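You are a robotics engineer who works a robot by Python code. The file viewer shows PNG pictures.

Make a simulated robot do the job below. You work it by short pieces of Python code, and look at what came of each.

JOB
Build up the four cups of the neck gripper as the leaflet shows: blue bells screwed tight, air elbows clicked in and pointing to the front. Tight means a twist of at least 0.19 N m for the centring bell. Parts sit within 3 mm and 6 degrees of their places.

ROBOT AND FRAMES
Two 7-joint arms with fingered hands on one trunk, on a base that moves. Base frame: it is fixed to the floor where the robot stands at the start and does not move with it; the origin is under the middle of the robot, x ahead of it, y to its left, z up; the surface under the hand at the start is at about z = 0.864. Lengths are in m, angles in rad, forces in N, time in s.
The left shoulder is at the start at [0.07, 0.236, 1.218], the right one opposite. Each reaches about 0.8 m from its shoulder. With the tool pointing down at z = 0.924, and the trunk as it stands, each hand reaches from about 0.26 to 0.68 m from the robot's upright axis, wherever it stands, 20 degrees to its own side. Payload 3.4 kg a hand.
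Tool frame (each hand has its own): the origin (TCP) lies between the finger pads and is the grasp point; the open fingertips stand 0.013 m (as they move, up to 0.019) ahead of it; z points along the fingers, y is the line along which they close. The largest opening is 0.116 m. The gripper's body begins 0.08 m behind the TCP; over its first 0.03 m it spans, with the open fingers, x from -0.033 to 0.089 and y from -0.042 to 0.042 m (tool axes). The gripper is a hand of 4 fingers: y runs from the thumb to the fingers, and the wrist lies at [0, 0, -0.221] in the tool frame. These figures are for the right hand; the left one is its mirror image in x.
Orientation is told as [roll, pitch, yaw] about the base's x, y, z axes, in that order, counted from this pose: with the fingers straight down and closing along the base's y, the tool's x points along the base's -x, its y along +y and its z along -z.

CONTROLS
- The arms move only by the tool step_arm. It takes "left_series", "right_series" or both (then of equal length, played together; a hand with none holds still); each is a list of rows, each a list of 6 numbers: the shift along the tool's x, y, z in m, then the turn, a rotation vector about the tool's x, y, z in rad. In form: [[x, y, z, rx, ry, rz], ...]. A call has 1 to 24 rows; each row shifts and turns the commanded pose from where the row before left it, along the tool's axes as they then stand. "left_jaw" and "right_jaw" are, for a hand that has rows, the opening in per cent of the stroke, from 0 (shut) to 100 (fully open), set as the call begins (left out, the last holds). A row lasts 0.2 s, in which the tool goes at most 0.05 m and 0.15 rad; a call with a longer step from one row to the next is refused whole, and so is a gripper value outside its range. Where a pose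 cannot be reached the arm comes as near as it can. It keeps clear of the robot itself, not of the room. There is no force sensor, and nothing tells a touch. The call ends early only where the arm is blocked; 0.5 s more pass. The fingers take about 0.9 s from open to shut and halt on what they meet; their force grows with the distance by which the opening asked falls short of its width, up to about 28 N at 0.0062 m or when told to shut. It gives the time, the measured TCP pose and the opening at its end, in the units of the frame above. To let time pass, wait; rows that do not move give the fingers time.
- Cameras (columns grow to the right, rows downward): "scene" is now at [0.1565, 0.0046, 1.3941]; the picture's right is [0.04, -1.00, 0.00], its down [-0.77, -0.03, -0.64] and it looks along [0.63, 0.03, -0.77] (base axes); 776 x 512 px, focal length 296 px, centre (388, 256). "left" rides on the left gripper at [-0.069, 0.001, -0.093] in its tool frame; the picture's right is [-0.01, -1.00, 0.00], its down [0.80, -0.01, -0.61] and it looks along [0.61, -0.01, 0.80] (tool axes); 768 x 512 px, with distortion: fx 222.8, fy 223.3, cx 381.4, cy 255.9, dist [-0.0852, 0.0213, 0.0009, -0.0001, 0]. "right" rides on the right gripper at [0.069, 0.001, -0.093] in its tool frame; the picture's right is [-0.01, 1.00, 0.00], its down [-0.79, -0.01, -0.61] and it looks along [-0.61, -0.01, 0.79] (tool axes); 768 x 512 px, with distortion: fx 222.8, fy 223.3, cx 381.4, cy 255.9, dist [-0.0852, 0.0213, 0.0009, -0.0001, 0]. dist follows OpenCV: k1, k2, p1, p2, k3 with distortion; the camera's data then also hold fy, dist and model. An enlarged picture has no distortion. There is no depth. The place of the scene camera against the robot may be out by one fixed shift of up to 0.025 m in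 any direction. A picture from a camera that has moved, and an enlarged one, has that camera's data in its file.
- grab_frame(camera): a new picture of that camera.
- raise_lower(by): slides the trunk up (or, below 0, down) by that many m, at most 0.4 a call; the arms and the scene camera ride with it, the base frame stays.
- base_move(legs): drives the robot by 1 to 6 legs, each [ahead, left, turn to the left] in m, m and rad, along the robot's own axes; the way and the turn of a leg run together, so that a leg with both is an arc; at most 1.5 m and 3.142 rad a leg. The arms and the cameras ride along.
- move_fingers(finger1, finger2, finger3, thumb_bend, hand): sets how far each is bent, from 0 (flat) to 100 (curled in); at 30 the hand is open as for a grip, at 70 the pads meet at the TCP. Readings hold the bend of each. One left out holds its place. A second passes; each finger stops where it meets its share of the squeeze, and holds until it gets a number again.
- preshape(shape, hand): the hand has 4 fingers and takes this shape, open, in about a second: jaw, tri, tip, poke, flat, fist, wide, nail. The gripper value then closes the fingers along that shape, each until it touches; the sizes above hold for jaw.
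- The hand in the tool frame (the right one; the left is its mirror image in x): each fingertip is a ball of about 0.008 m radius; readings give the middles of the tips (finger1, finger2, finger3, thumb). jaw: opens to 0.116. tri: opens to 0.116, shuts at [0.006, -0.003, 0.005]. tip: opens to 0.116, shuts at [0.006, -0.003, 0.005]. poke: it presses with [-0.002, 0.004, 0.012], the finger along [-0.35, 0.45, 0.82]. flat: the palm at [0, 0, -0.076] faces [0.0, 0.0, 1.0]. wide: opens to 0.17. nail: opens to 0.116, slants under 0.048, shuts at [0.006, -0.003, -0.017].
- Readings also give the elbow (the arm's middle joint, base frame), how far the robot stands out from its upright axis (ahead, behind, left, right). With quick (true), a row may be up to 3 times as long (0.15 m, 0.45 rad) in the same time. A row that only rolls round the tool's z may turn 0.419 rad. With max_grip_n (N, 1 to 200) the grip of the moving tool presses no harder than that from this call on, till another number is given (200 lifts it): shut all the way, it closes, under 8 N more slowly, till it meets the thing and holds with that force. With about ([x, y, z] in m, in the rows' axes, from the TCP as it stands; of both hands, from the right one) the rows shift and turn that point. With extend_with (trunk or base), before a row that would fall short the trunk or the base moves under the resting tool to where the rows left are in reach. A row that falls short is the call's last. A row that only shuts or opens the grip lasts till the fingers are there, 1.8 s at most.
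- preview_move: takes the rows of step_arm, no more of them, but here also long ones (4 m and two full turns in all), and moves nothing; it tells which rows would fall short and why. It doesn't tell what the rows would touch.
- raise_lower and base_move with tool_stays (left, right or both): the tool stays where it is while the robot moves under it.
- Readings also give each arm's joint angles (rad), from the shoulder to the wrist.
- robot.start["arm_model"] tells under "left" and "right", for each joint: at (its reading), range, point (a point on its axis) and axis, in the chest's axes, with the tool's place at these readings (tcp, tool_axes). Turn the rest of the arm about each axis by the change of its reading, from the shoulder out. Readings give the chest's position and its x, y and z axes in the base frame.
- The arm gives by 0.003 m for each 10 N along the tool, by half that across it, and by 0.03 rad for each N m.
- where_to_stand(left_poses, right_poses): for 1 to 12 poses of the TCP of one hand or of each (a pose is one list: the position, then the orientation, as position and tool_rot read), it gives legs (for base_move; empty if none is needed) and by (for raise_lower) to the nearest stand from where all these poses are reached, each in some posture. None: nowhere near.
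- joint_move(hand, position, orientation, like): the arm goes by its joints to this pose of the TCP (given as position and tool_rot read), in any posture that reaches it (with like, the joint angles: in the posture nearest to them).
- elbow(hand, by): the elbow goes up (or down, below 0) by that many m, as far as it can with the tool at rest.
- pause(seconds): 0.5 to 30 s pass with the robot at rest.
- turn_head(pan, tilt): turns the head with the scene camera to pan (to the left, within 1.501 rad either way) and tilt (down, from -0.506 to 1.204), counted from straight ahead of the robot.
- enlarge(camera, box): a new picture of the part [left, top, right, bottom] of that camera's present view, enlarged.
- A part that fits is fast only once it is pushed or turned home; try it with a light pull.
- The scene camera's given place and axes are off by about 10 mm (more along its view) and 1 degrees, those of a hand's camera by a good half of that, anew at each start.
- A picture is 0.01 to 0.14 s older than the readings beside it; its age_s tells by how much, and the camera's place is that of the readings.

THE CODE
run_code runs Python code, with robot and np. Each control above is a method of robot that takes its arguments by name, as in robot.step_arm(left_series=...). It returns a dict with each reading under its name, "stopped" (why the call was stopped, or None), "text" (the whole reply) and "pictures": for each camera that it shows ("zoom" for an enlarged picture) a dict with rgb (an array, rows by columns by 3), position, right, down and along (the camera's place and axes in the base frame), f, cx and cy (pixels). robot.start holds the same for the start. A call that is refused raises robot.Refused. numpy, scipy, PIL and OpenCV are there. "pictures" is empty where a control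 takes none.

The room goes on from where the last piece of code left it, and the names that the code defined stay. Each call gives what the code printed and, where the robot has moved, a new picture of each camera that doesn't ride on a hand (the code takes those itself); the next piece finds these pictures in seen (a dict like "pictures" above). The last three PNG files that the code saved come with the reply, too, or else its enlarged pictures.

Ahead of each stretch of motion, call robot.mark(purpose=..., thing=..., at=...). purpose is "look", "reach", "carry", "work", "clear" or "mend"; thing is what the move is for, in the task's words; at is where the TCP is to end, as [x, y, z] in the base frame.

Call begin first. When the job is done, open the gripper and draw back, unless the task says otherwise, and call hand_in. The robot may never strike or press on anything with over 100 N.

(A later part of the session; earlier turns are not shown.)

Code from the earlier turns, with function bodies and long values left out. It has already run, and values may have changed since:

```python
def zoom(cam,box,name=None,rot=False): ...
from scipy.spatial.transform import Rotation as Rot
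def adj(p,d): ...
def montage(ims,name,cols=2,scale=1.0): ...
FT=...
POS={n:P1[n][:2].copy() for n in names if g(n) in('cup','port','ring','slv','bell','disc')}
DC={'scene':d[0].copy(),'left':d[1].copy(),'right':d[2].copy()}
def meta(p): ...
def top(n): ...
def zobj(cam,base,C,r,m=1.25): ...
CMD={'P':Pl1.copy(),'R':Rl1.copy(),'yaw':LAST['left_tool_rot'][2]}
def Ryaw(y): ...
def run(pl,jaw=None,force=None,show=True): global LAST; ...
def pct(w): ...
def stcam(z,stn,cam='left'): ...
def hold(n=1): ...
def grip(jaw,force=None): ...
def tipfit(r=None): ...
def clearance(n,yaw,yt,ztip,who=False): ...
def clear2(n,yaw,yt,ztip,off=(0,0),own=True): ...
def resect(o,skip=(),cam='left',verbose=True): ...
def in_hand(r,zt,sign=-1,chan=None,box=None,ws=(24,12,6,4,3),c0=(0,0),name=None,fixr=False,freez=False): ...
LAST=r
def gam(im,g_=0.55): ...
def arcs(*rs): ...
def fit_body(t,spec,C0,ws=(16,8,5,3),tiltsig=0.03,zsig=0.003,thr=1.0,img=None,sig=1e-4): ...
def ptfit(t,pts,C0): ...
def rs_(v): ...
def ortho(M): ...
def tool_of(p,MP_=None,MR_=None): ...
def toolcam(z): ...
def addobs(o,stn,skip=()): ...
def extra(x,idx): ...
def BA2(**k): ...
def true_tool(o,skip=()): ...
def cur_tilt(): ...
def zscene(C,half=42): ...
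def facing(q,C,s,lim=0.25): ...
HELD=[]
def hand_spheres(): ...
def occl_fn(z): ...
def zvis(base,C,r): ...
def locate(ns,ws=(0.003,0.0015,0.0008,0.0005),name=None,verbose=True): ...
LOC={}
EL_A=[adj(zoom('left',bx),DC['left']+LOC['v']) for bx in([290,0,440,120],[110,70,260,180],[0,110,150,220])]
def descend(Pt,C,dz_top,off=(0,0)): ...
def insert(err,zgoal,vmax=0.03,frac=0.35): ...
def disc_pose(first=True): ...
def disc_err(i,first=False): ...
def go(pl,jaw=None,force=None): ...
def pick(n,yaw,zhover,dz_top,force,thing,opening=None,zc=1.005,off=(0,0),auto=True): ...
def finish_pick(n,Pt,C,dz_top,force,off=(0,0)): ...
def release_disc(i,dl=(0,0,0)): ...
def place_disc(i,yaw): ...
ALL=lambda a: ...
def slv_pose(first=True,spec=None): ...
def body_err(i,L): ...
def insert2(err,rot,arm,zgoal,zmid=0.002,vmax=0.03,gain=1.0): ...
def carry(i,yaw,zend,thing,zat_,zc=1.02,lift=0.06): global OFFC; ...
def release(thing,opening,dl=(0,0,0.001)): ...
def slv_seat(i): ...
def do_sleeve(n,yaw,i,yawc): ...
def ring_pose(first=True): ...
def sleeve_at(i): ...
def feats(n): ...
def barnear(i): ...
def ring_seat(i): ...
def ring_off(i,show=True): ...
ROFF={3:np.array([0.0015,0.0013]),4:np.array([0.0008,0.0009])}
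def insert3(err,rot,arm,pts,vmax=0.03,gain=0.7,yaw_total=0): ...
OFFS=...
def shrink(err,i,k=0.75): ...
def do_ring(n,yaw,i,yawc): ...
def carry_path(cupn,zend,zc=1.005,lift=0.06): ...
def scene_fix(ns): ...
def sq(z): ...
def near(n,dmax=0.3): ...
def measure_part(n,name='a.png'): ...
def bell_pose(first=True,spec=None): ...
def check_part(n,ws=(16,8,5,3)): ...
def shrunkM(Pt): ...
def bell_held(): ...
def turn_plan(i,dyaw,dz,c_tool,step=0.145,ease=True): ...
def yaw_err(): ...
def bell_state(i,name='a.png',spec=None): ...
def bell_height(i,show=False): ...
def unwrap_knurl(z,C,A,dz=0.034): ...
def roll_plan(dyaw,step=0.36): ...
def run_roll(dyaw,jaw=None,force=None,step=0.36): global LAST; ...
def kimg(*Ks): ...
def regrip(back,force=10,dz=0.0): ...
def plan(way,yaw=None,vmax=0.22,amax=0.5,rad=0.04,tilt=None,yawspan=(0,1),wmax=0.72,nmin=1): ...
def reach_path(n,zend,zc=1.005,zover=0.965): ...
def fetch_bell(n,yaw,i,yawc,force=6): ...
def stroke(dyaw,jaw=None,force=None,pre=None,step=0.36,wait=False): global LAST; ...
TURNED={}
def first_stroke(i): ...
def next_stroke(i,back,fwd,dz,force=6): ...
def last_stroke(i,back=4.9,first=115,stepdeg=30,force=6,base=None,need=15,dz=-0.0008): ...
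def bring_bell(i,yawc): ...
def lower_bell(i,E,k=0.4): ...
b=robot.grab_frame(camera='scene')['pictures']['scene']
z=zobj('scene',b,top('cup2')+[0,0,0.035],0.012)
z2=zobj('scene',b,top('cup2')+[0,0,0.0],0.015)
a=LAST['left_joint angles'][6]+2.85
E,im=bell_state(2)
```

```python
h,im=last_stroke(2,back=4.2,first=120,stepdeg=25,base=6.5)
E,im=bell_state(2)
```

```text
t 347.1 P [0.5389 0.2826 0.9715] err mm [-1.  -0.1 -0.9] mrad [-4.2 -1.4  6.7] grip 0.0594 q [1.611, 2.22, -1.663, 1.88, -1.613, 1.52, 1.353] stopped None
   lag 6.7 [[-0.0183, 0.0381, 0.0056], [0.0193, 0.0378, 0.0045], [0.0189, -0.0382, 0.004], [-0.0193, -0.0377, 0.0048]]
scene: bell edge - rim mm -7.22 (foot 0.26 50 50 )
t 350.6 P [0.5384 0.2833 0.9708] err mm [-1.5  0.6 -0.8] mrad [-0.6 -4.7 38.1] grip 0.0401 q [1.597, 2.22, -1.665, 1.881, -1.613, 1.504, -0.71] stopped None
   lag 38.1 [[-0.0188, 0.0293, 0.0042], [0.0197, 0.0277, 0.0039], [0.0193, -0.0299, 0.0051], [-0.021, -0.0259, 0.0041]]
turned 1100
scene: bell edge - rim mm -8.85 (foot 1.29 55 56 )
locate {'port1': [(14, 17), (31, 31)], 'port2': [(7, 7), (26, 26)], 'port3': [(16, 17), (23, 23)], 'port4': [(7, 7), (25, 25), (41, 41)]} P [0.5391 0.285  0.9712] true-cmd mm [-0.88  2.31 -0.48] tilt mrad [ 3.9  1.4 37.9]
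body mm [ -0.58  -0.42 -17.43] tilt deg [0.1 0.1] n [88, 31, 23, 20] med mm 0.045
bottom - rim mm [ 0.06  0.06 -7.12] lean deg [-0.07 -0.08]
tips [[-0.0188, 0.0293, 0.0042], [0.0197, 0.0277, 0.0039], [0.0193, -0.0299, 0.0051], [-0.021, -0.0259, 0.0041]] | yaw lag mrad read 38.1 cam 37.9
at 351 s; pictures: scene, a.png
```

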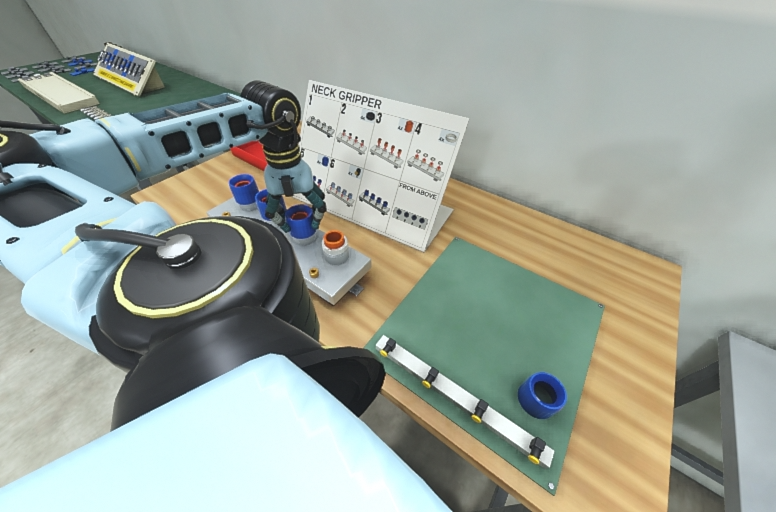

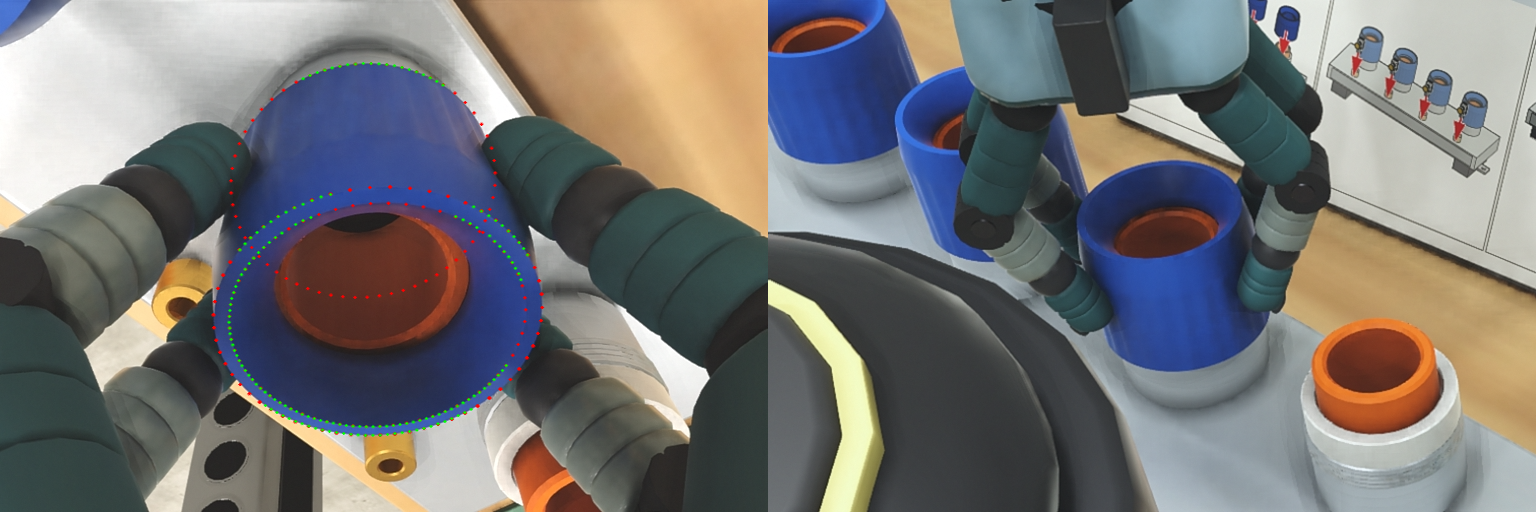

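```python
release('blue bell',0.059,dl=(0,0,0)); print('lag',yaw_err(), np.degrees(CMD['yaw']))
HELD[:]=[]
Pt,C=pick('bellB',150,0.935,-0.0175,6,'blue bell',opening=0.062,zc=1.03,auto=False)
```

```text
t 351.7 P [0.5388 0.2829 0.9709] err mm [-1.1  0.2 -0.7] mrad [ 1.5 -4.   9.1] grip 0.0598 q [1.597, 2.218, -1.665, 1.881, -1.613, 1.504, -0.735] stopped None
lag 9.06806586364377 43.94173917135034
19 every row is in reach
t 356.8 P [ 0.5284 -0.2477  0.9344] err mm [ 4.   1.5 -0.3] mrad [ 2.  -0.4  9. ] grip 0.0611 q [1.417, 0.703, -1.595, 2.019, -1.731, 1.513, 2.772] stopped None
locate {'bellB': [(54, 58)]} P [ 0.5277 -0.2474  0.9348] true-cmd mm [3.29 1.77 0.11] tilt mrad [ 5.4 -2.1 10.4]
bellB moved mm [-0. -0.] r 27.12 86 0.083 | part - tcp mm [ -5.8  -1.3 -24.3]
at 357 s; pictures: scene, b.png
```

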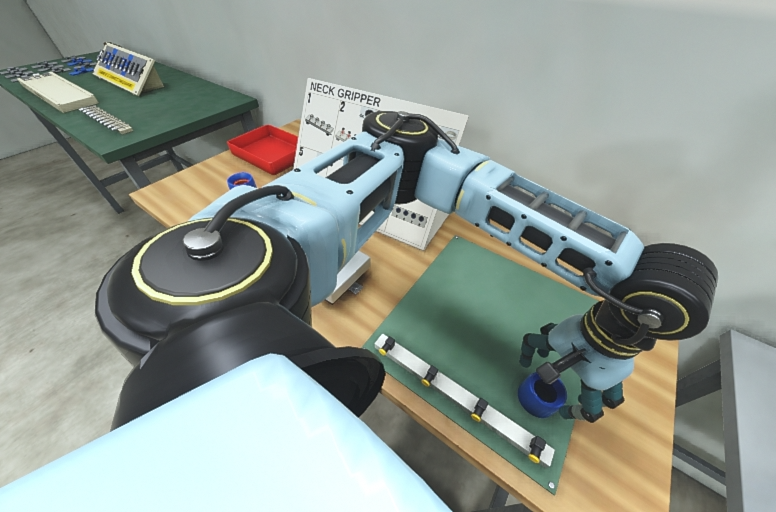

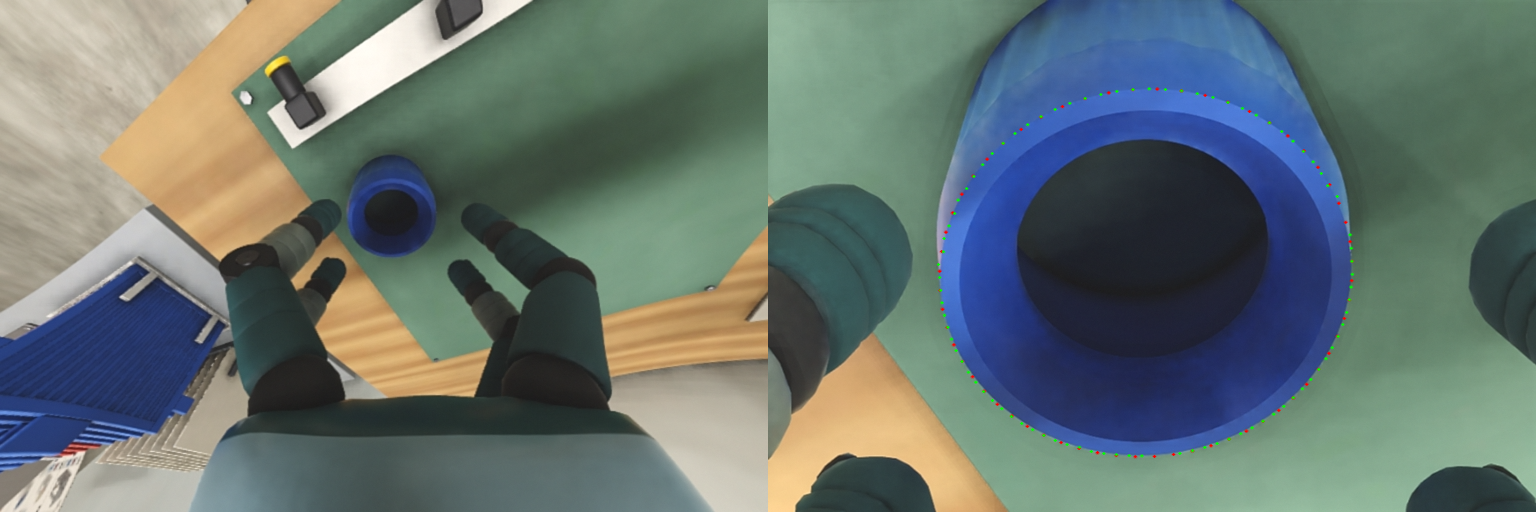

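```python
EL_B=[adj(zoom('left',b),DC['left']+LOC['v']) for b in ([232,40,360,140],[400,0,528,85])]
montage([gam(z) for z in EL_B],'e.png')
Ps=Pt-0.4*(Pt-CMD['P']-np.array([0.002,0.002,0.0003]))
ok=finish_pick('bellB',Ps,C,-0.0175,6); print(ok)
if ok:
    C_,A_,im=bell_pose(); HELD[:]=bell_held()
```

```text
t 358.4 P [ 0.5229 -0.2503  0.8927] err mm [ 3.8  0.2 -0.1] mrad [ 2.  -0.4  9. ] grip 0.0611 q [1.344, 0.679, -1.649, 1.988, -1.826, 1.447, 2.782] stopped None
between fingers mm [ -0.5  -0.5 -17.1] 70 0.08
t 359.9 P [ 0.5229 -0.2503  0.8926] err mm [ 3.8  0.2 -0.2] mrad [ 2.  -0.4  9. ] grip 0.0418 q [1.344, 0.679, -1.649, 1.988, -1.826, 1.447, 2.782] stopped None
[[-0.0194, 0.0298, 0.0051], [0.019, 0.0308, 0.0035], [0.0192, -0.0283, 0.0055], [-0.019, -0.0286, 0.0052]] (array([0.0002, 0.001 ]), np.float64(0.027068672528168372), np.float64(0.004824999999999999))
True
body mm [ -0.25   0.5  -17.75] tilt deg [-0.4  0.5] n [118, 31, 38, 20] med mm 0.04
at 360 s; pictures: scene, e.png, a.png
```

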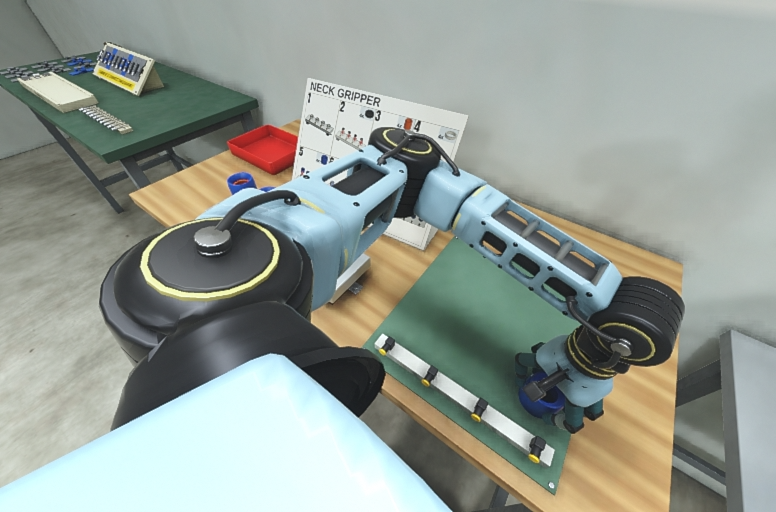

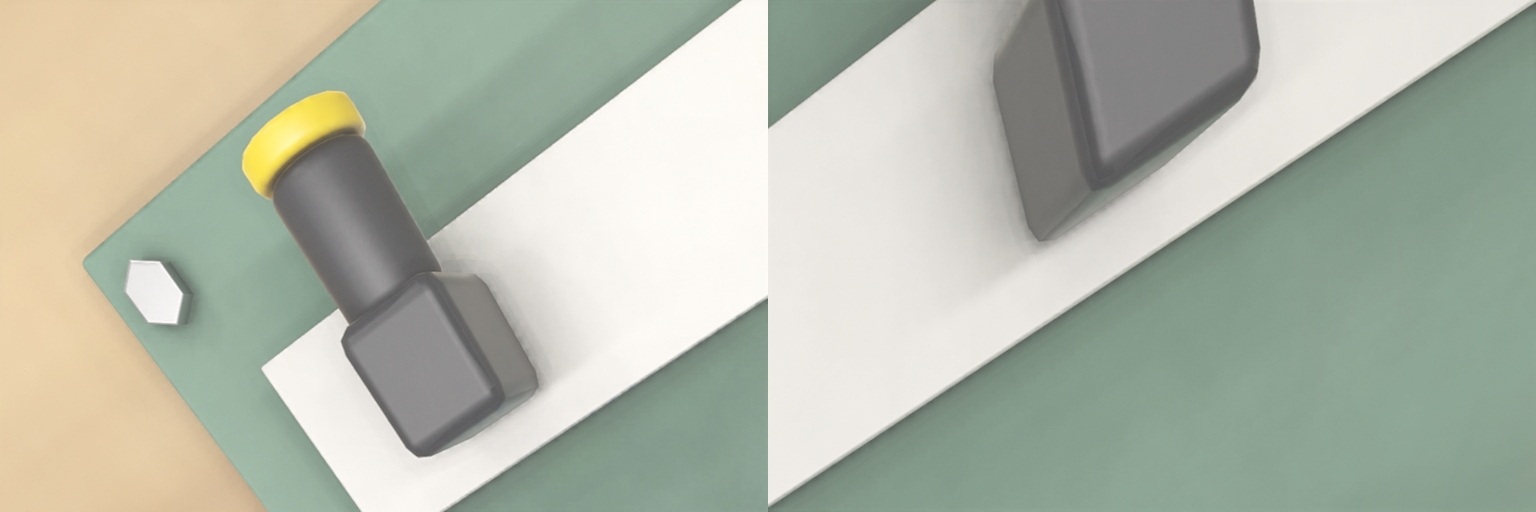

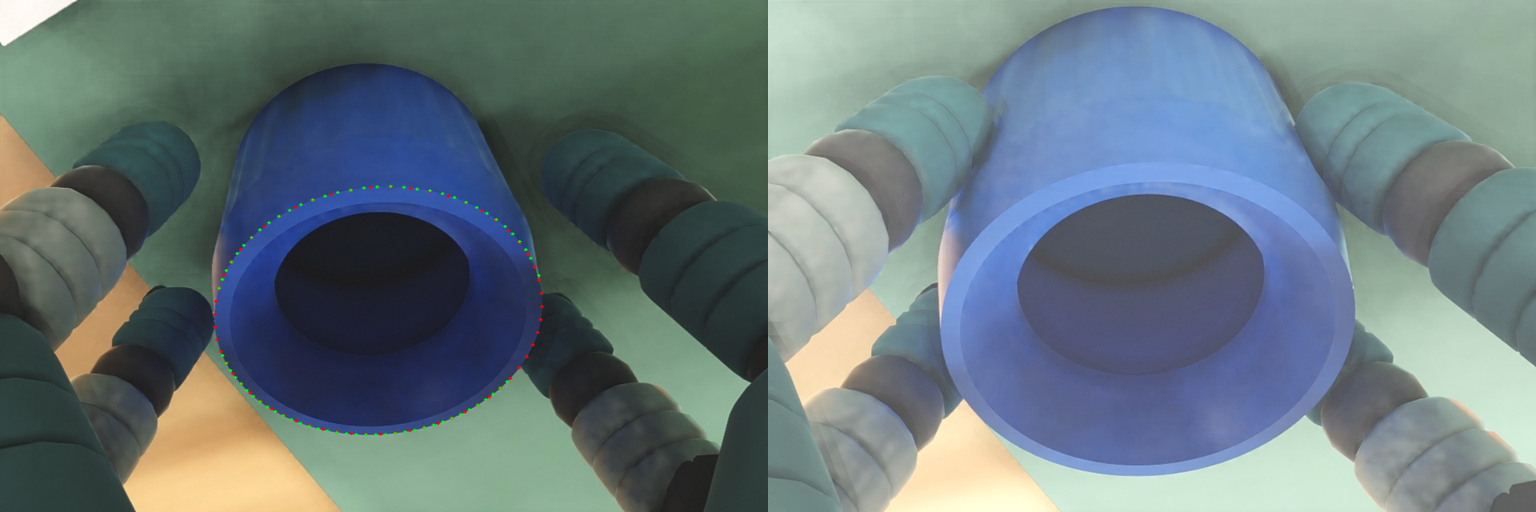

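```python
EL_C=robot.grab_frame(camera='left')['pictures']['left']; EL_C2=zoom('left',[180,0,340,107])
OFFS[1]=np.array([-0.0005,0.0024,0.0002])
E=bring_bell(1,231); print(E)
montage([EL_C['rgb'],gam(EL_C2)],'e.png')
```

```text
16 every row is in reach
t 364.4 P [0.5366 0.1865 1.0085] err mm [-1.8 -1.4 -0.3] mrad [-1.9 -4.4  6.5] grip 0.0413 q [1.543, 2.189, -1.513, 2.171, -1.541, 1.585, 2.845] stopped None
[[-0.0194, 0.0298, 0.0051], [0.019, 0.0308, 0.0035], [0.019, -0.0279, 0.004], [-0.0185, -0.0281, 0.0053]]
locate {'port1': [(25, 25), (25, 25), (60, 60)]} P [0.537  0.189  1.0089] true-cmd mm [-1.39  1.14  0.05] tilt mrad [ 1.5 -5.   9.1]
body mm [ -0.03   0.54 -17.79] tilt deg [-0.4  0.5] n [106, 31, 32, 20] med mm 0.041
bottom - rim mm [ 0.14 -1.48 30.95] lean deg [-0.2   0.89]
(array([ 0.0001, -0.0015,  0.0309]), array([-0.0036,  0.0155,  0.    ]), array([ 0.001 , -0.0002, -0.0284]))
at 364 s; pictures: scene, c.png, e.png
```

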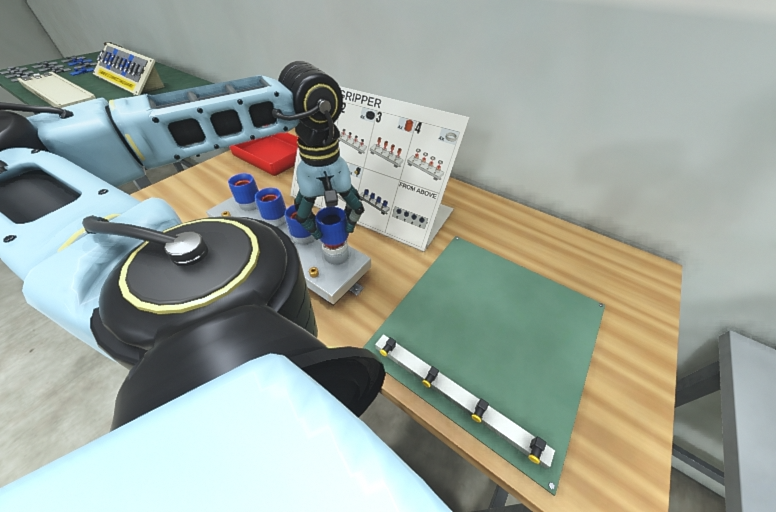

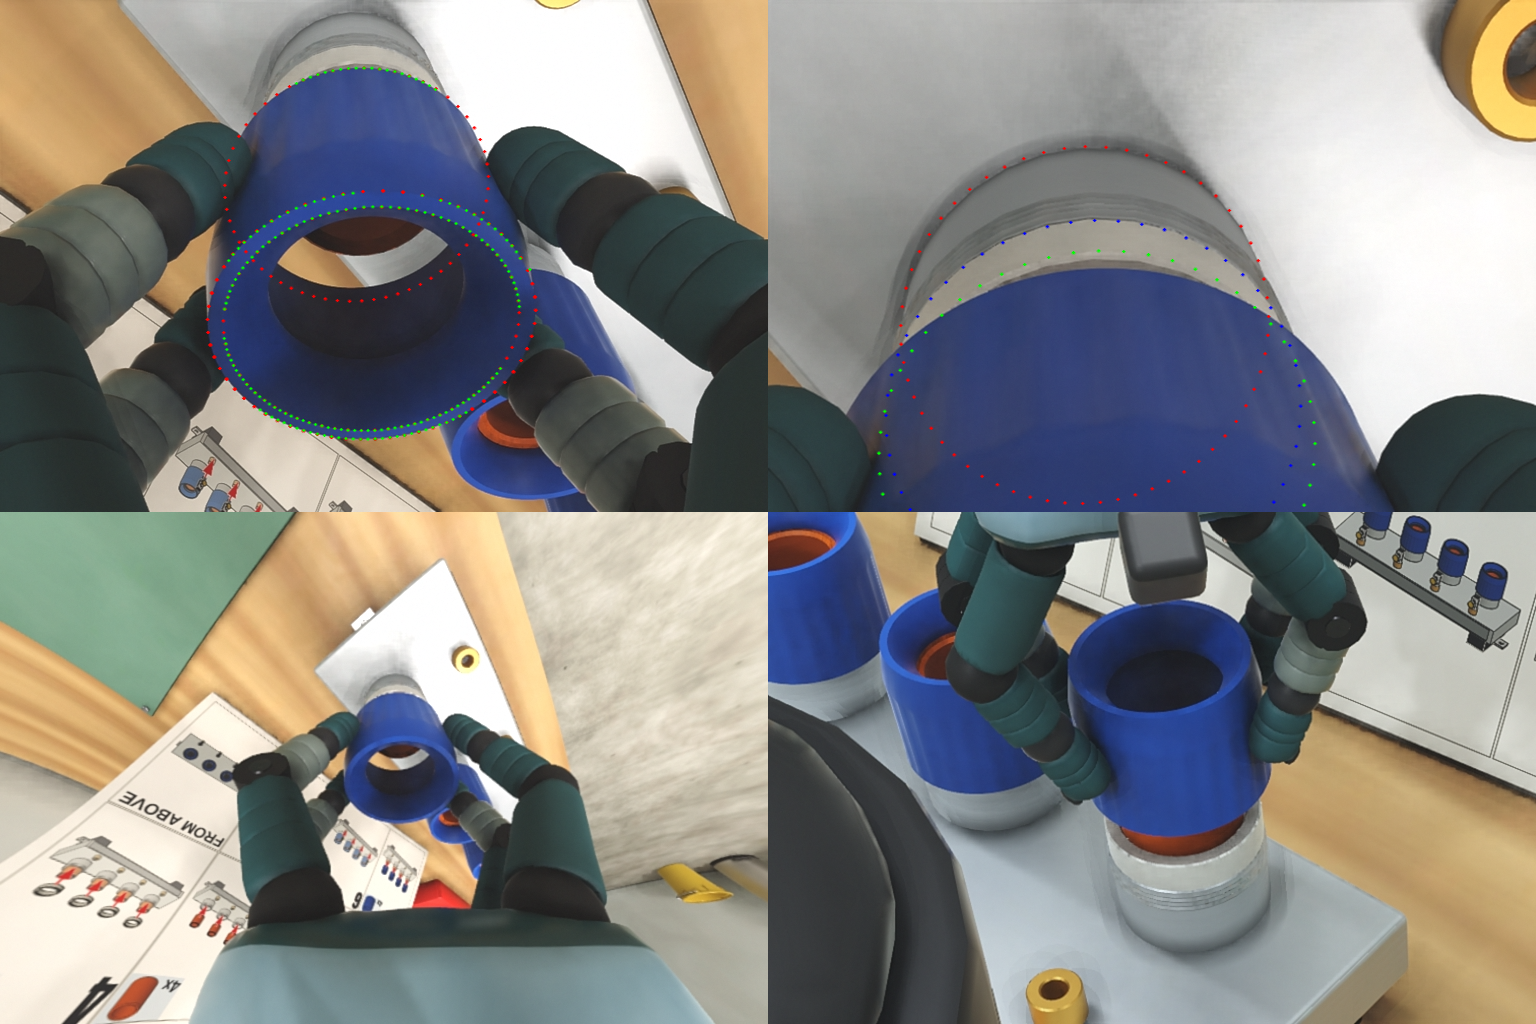

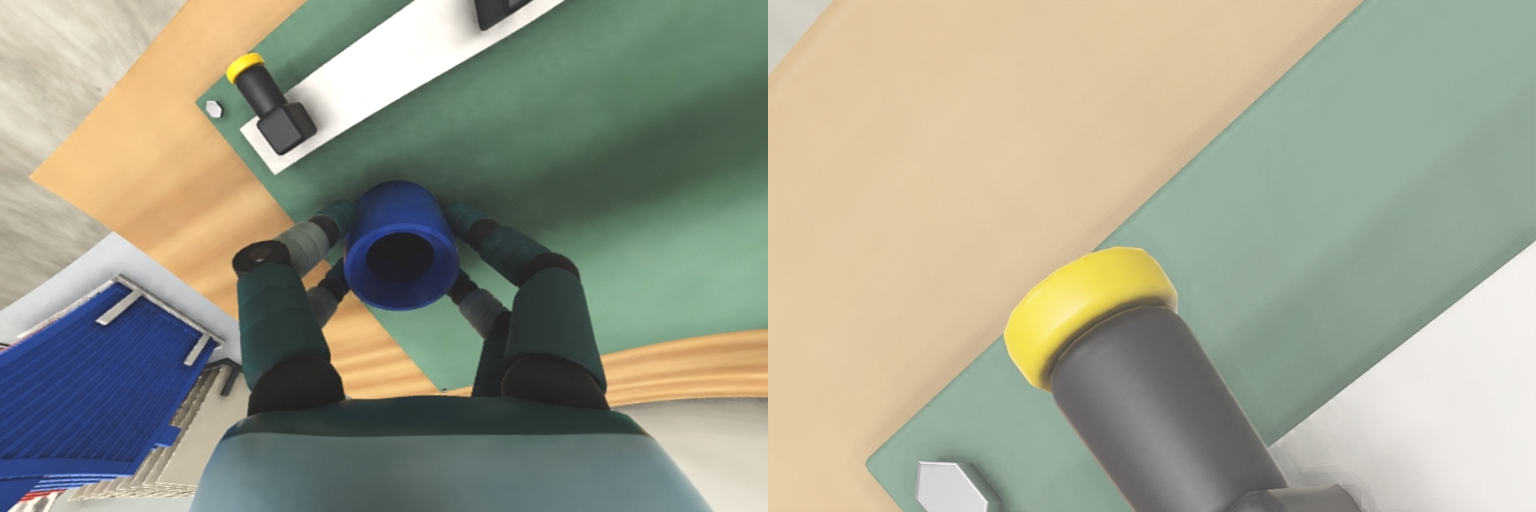

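```python
ROFF[1]=np.array([0.0,0.0]); err,rot,arm=E; rx,ry=ROFF[1]
insert3(shrink(err,1,0.6),rot,arm,[(rx,ry,0.027),(rx,ry,0.0135)],vmax=0.03)
E,im=bell_state(1)
```

```text
t 365.9 P [0.5389 0.1891 0.9923] err mm [0.9 0.4 1. ] mrad [ 0.5 -1.1  7.4] grip 0.0413 q [1.518, 2.173, -1.555, 2.152, -1.559, 1.541, 2.84] stopped None
locate {'port1': [(25, 25), (25, 25), (60, 60)]} P [0.5385 0.1909 0.9919] true-cmd mm [0.49 2.25 0.62] tilt mrad [ 2.4 12.3  8.9]
body mm [ -0.02   0.53 -17.78] tilt deg [-0.4  0.5] n [108, 30, 29, 20] med mm 0.04
bottom - rim mm [ 1.18  0.46 13.96] lean deg [-0.26 -0.07]
tips [[-0.0194, 0.0298, 0.0051], [0.0188, 0.029, 0.0039], [0.019, -0.0279, 0.004], [-0.0185, -0.0281, 0.0053]] | yaw lag mrad read 7.4 cam 8.9
at 366 s; pictures: scene, a.png
```

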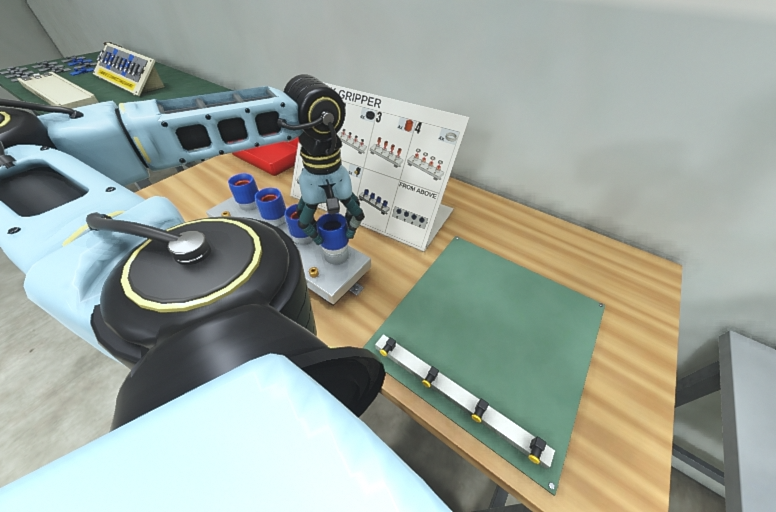

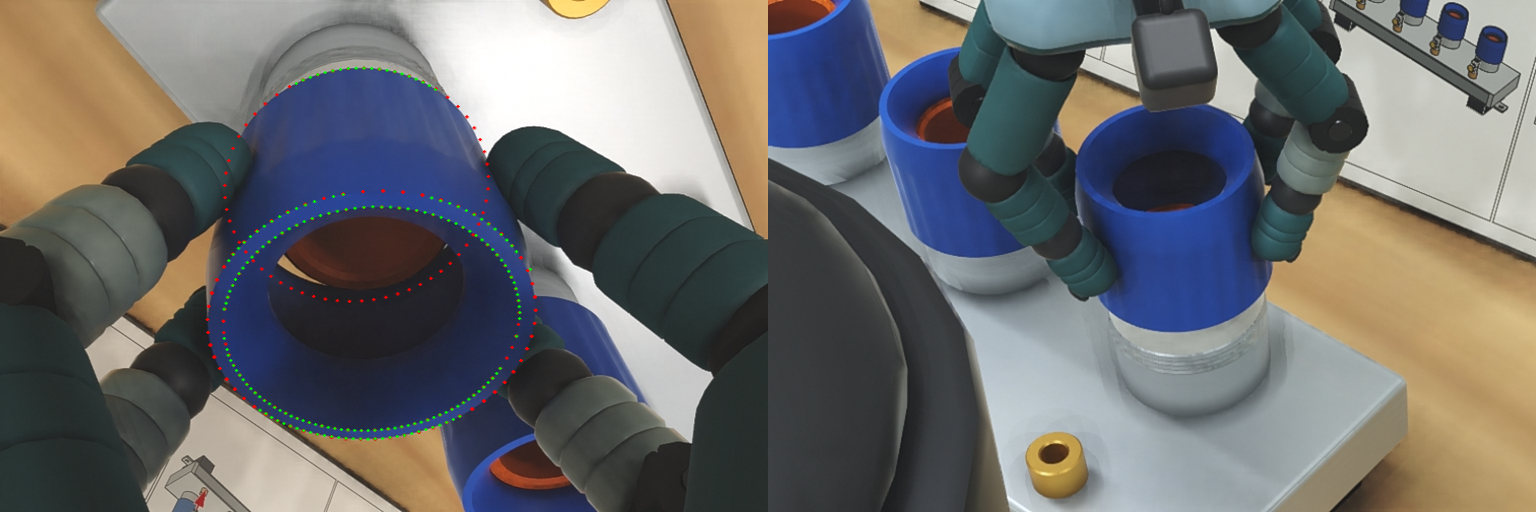

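```python
lower_bell(1,E,k=0.5)
E,im=bell_state(1); print(bell_height(1)[0])
```

```text
t 367.2 P [0.5368 0.1885 0.9766] err mm [-0.5  0.3  1.1] mrad [1.7 0.5 7.4] grip 0.041 q [1.501, 2.175, -1.597, 2.157, -1.581, 1.489, 2.843] stopped None
locate {'port1': [(25, 25), (25, 25), (60, 60)]} P [0.5371 0.1907 0.9762] true-cmd mm [-0.24  2.54  0.67] tilt mrad [ 2.2 11.9  7.9]
body mm [  0.13   0.5  -17.92] tilt deg [-0.6  0.4] n [92, 30, 27, 20] med mm 0.045
bottom - rim mm [-0.12  0.21 -1.6 ] lean deg [-0.08 -0.  ]
tips [[-0.0194, 0.0298, 0.0051], [0.0193, 0.0298, 0.0041], [0.019, -0.0279, 0.004], [-0.0185, -0.0281, 0.0053]] | yaw lag mrad read 7.4 cam 7.9
scene: bell edge - rim mm -3.32 (foot 2.01 51 57 )
-3.3205507916361787
at 367 s; pictures: scene, a.png
```

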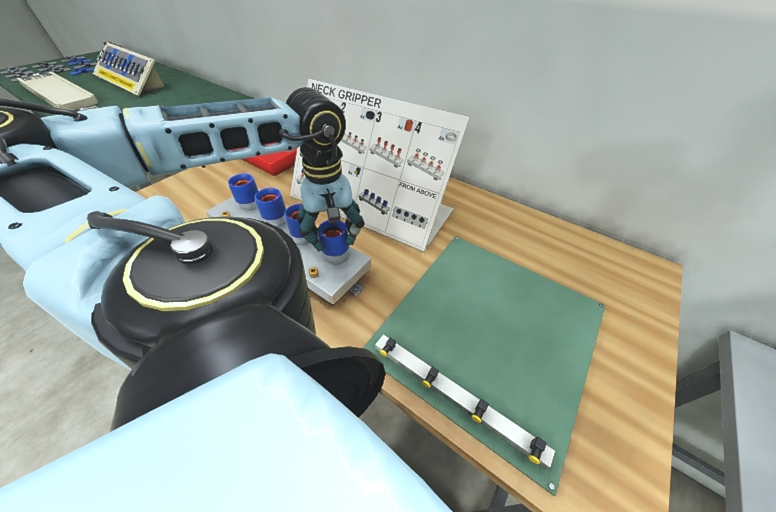

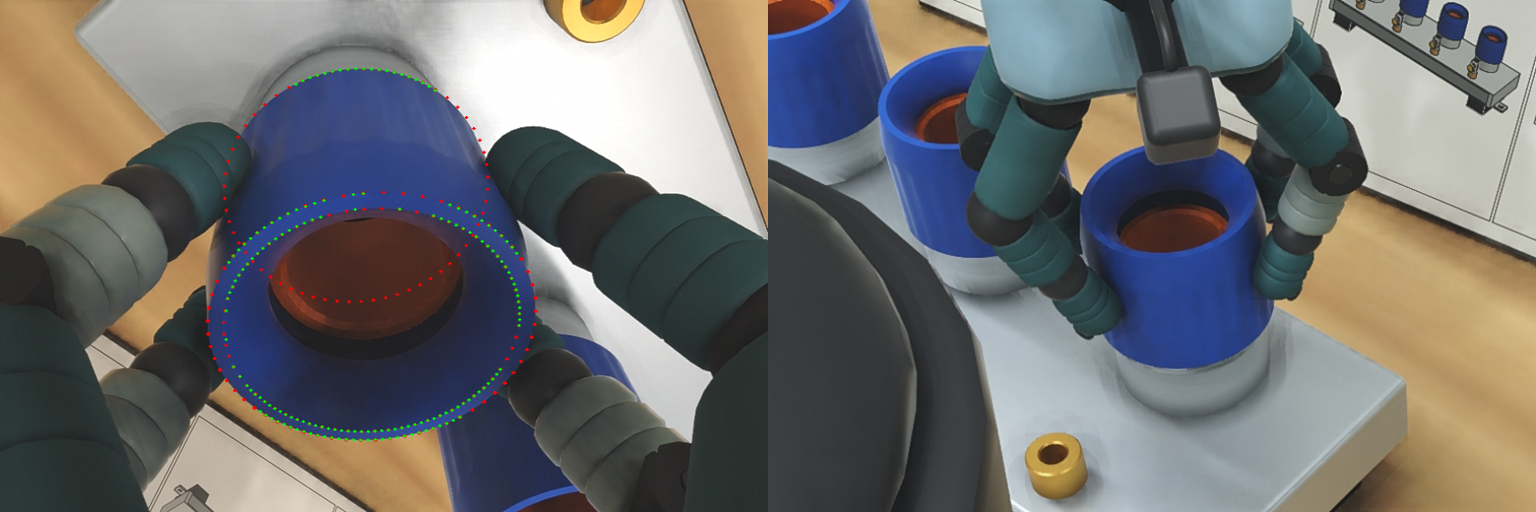

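```python
OFFS[1]=np.array([-0.0002,0.0022,0.0004])
h,im=first_stroke(1); E,im=bell_state(1,None)
assert -4.0<E[0][2]*1e3<-2.2 and yaw_err()<15
h,im=next_stroke(1,5.7,5.7,-0.0015); E,im=bell_state(1,None)
assert -5.8<E[0][2]*1e3<-4.0 and yaw_err()<15
h,im=next_stroke(1,5.7,5.7,-0.0015); E,im=bell_state(1)
```

```text
t 372.2 P [0.5375 0.1883 0.9743] err mm [-0.6  0.2  0.3] mrad [-1.  -6.8  5.3] grip 0.0427 q [1.484, 2.175, -1.59, 2.157, -1.58, 1.471, -2.85] stopped None
   lag 5.3 [[-0.0194, 0.0298, 0.0051], [0.0187, 0.0285, 0.0038], [0.019, -0.0279, 0.004], [-0.0188, -0.0283, 0.0034]]
scene: bell edge - rim mm -5.02 (foot 1.85 47 57 )
locate {'port1': [(6, 6), (16, 16), (18, 18)], 'port3': [(25, 25), (19, 25), (41, 41)]} P [0.5369 0.1901 0.9736] true-cmd mm [-1.15  2.   -0.43] tilt mrad [3.6 5.7 4.3]
body mm [  0.38   0.52 -18.57] tilt deg [-0.3 -0. ] n [115, 30, 36, 20] med mm 0.036
bottom - rim mm [-0.35  0.19 -3.54] lean deg [-0.15 -0.07]
tips [[-0.0194, 0.0298, 0.0051], [0.0187, 0.0285, 0.0038], [0.019, -0.0279, 0.004], [-0.0188, -0.0283, 0.0034]] | yaw lag mrad read 5.3 cam 4.3
t 376.9 P [0.538  0.1888 0.9746] err mm [-0.1  0.7  0.6] mrad [-1.6 -2.  10.5] grip 0.0591 q [1.517, 2.175, -1.609, 2.154, -1.588, 1.492, 2.848] stopped None
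   lag 10.5 [[-0.0187, 0.0366, 0.0053], [0.0195, 0.0369, 0.0038], [0.019, -0.0386, 0.005], [-0.0193, -0.0382, 0.0037]]
scene: bell edge - rim mm -5.29 (foot 2.13 50 57 )
t 382.4 P [0.5378 0.1893 0.9724] err mm [-0.3  1.2 -0.1] mrad [-3.7 -2.5  8.3] grip 0.0407 q [1.511, 2.175, -1.627, 2.155, -1.599, 1.47, -2.848] stopped None
   lag 8.3 [[-0.0187, 0.0286, 0.0047], [0.0193, 0.0296, 0.0054], [0.019, -0.0278, 0.0055], [-0.0182, -0.0287, 0.0038]]
turned 653
scene: bell edge - rim mm -7.04 (foot 1.97 55 57 )
locate {'port1': [(6, 6), (17, 17), (19, 19)], 'port3': [(24, 25), (22, 25), (39, 39)]} P [0.537  0.1902 0.972 ] true-cmd mm [-1.05  2.15 -0.52] tilt mrad [1.  7.6 7.4]
body mm [  0.12   0.4  -18.51] tilt deg [-0.4  0.1] n [114, 31, 35, 20] med mm 0.039
bottom - rim mm [-0.28  0.13 -5.2 ] lean deg [-0.14  0.02]
tips [[-0.0187, 0.0286, 0.0047], [0.0193, 0.0296, 0.0054], [0.019, -0.0278, 0.0055], [-0.0182, -0.0287, 0.0038]] | yaw lag mrad read 8.3 cam 7.4
t 387.1 P [0.538  0.1878 0.9715] err mm [-0.1 -0.3 -1. ] mrad [-1.1  0.2  6.4] grip 0.0591 q [1.52, 2.169, -1.62, 2.15, -1.592, 1.487, 2.848] stopped None
   lag 6.4 [[-0.0188, 0.0393, 0.0051], [0.0187, 0.0376, 0.0043], [0.0189, -0.0375, 0.0046], [-0.0184, -0.038, 0.0049]]
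scene: bell edge - rim mm -6.47 (foot 1.51 48 57 )
t 393.3 P [0.5372 0.1881 0.9701] err mm [-0.9  0.  -0.9] mrad [ 1.1 -5.9 13.3] grip 0.0409 q [1.494, 2.173, -1.616, 2.159, -1.595, 1.463, -2.84] stopped None
   lag 13.3 [[-0.0189, 0.0292, 0.0057], [0.019, 0.0294, 0.0053], [0.019, -0.028, 0.0049], [-0.019, -0.0267, 0.0046]]
turned 979
scene: bell edge - rim mm -10.33 (foot 3.46 57 57 )
locate {'port1': [(5, 5), (15, 15), (14, 14)], 'port3': [(25, 25), (17, 25), (40, 40)]} P [0.5371 0.1901 0.97  ] true-cmd mm [-1.03  1.98 -1.04] tilt mrad [ 3.1  7.3 11.7]
body mm [  0.37   0.4  -18.84] tilt deg [-0.4 -0.1] n [110, 30, 36, 20] med mm 0.038
bottom - rim mm [-0.26  0.12 -6.88] lean deg [-0.07  0.02]
tips [[-0.0189, 0.0292, 0.0057], [0.019, 0.0294, 0.0053], [0.019, -0.028, 0.0049], [-0.019, -0.0267, 0.0046]] | yaw lag mrad read 13.3 cam 11.7
at 393 s; pictures: scene, a.png
```

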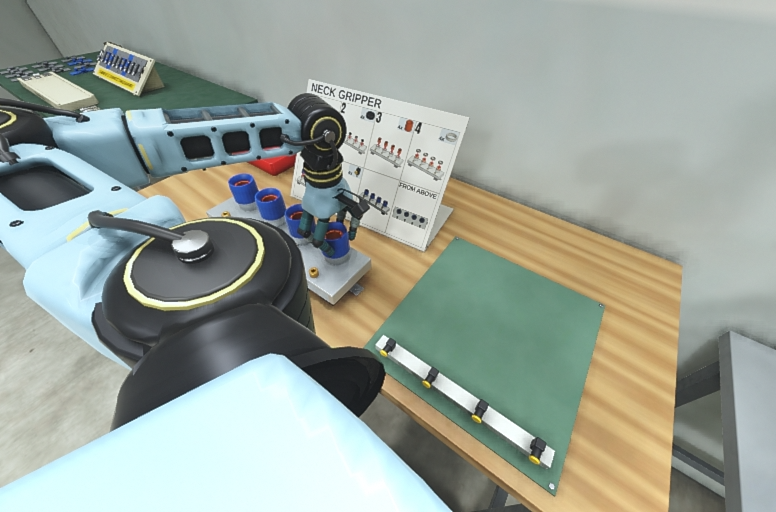

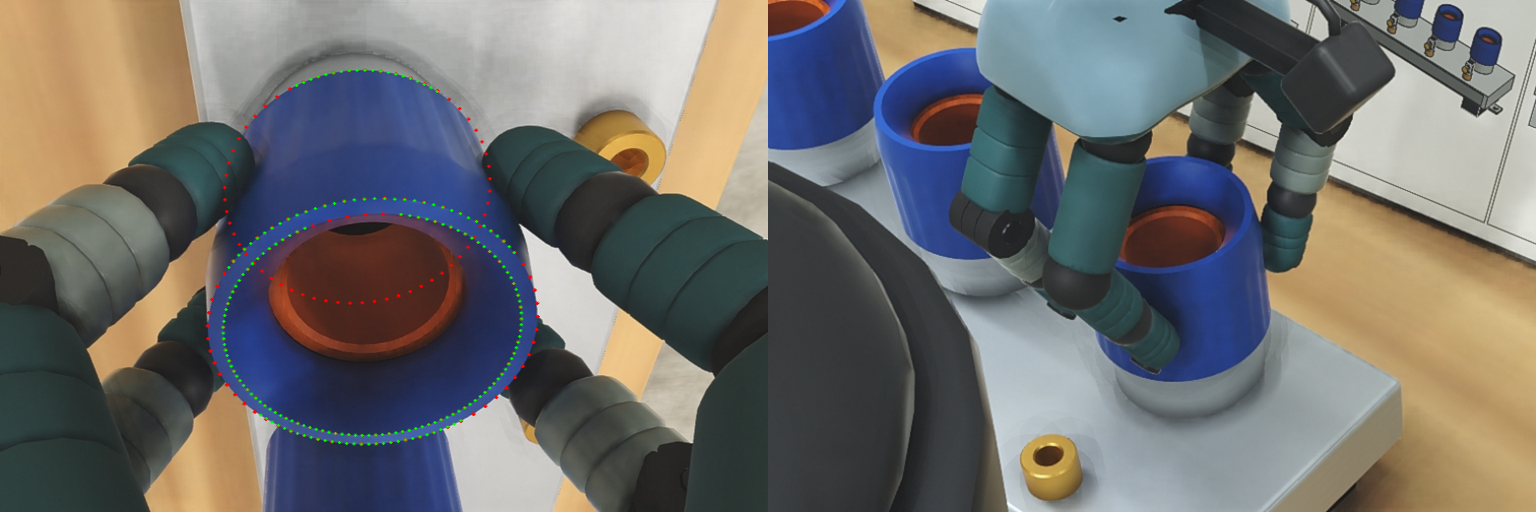

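```python
import types
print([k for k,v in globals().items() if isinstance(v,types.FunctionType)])
print(np.degrees(CMD['yaw']))
import json; print(json.dumps(robot.start['arm_model']['left']))
for yaw in (0,np.pi):
    poses=[[0.445,y,0.89,0,0,yaw] for y in (0,-0.09,-0.18,-0.27)]+[[*map(float,POS['port%d'%i]),0.94,0,0,yaw] for i in (1,2,3,4)]+[[0.445,0,0.95,0,0,yaw],[0.47,0.1,1.0,0,0,yaw]]
    print(robot.where_to_stand(left_poses=poses)['text'])
montage([gam(z) for z in EL_A],'e.png')
```

```text
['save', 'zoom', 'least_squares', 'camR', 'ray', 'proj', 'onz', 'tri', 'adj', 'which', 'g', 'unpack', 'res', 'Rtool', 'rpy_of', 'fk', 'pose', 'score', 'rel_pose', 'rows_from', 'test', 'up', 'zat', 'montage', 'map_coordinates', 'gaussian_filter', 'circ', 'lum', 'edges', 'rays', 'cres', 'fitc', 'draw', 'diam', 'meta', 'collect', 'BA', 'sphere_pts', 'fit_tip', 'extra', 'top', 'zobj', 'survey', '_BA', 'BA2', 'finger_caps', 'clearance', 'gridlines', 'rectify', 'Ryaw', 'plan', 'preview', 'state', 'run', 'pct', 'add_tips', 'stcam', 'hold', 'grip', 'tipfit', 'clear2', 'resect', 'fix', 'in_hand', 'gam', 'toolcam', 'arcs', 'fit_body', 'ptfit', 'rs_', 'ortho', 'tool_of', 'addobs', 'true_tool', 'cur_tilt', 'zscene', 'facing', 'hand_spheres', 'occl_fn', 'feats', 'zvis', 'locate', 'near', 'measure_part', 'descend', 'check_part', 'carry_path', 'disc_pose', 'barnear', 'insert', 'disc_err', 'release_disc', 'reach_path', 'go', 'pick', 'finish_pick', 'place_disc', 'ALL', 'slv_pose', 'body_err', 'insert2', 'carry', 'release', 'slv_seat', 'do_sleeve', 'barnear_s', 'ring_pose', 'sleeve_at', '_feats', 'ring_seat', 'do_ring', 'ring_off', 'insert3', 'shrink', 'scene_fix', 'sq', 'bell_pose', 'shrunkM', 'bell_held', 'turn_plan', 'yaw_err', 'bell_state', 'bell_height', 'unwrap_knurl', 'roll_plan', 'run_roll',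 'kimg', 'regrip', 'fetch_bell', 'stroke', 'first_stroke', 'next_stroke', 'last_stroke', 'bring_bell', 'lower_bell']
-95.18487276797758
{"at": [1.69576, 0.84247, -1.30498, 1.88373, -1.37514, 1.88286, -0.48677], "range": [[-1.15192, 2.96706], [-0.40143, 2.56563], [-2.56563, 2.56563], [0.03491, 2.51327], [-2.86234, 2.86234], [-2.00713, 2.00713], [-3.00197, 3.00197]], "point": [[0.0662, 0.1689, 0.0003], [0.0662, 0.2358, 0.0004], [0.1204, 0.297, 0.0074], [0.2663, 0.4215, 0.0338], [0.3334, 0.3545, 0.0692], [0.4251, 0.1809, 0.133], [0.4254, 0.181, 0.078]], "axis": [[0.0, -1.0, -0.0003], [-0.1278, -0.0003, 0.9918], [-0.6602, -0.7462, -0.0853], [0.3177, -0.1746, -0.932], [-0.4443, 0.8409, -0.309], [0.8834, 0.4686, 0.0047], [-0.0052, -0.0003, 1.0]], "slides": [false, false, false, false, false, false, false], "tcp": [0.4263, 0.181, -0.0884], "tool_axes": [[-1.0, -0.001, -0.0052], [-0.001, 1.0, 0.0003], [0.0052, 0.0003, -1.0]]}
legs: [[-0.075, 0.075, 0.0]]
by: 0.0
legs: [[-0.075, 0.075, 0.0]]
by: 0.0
at 393 s; pictures: scene, e.png
```

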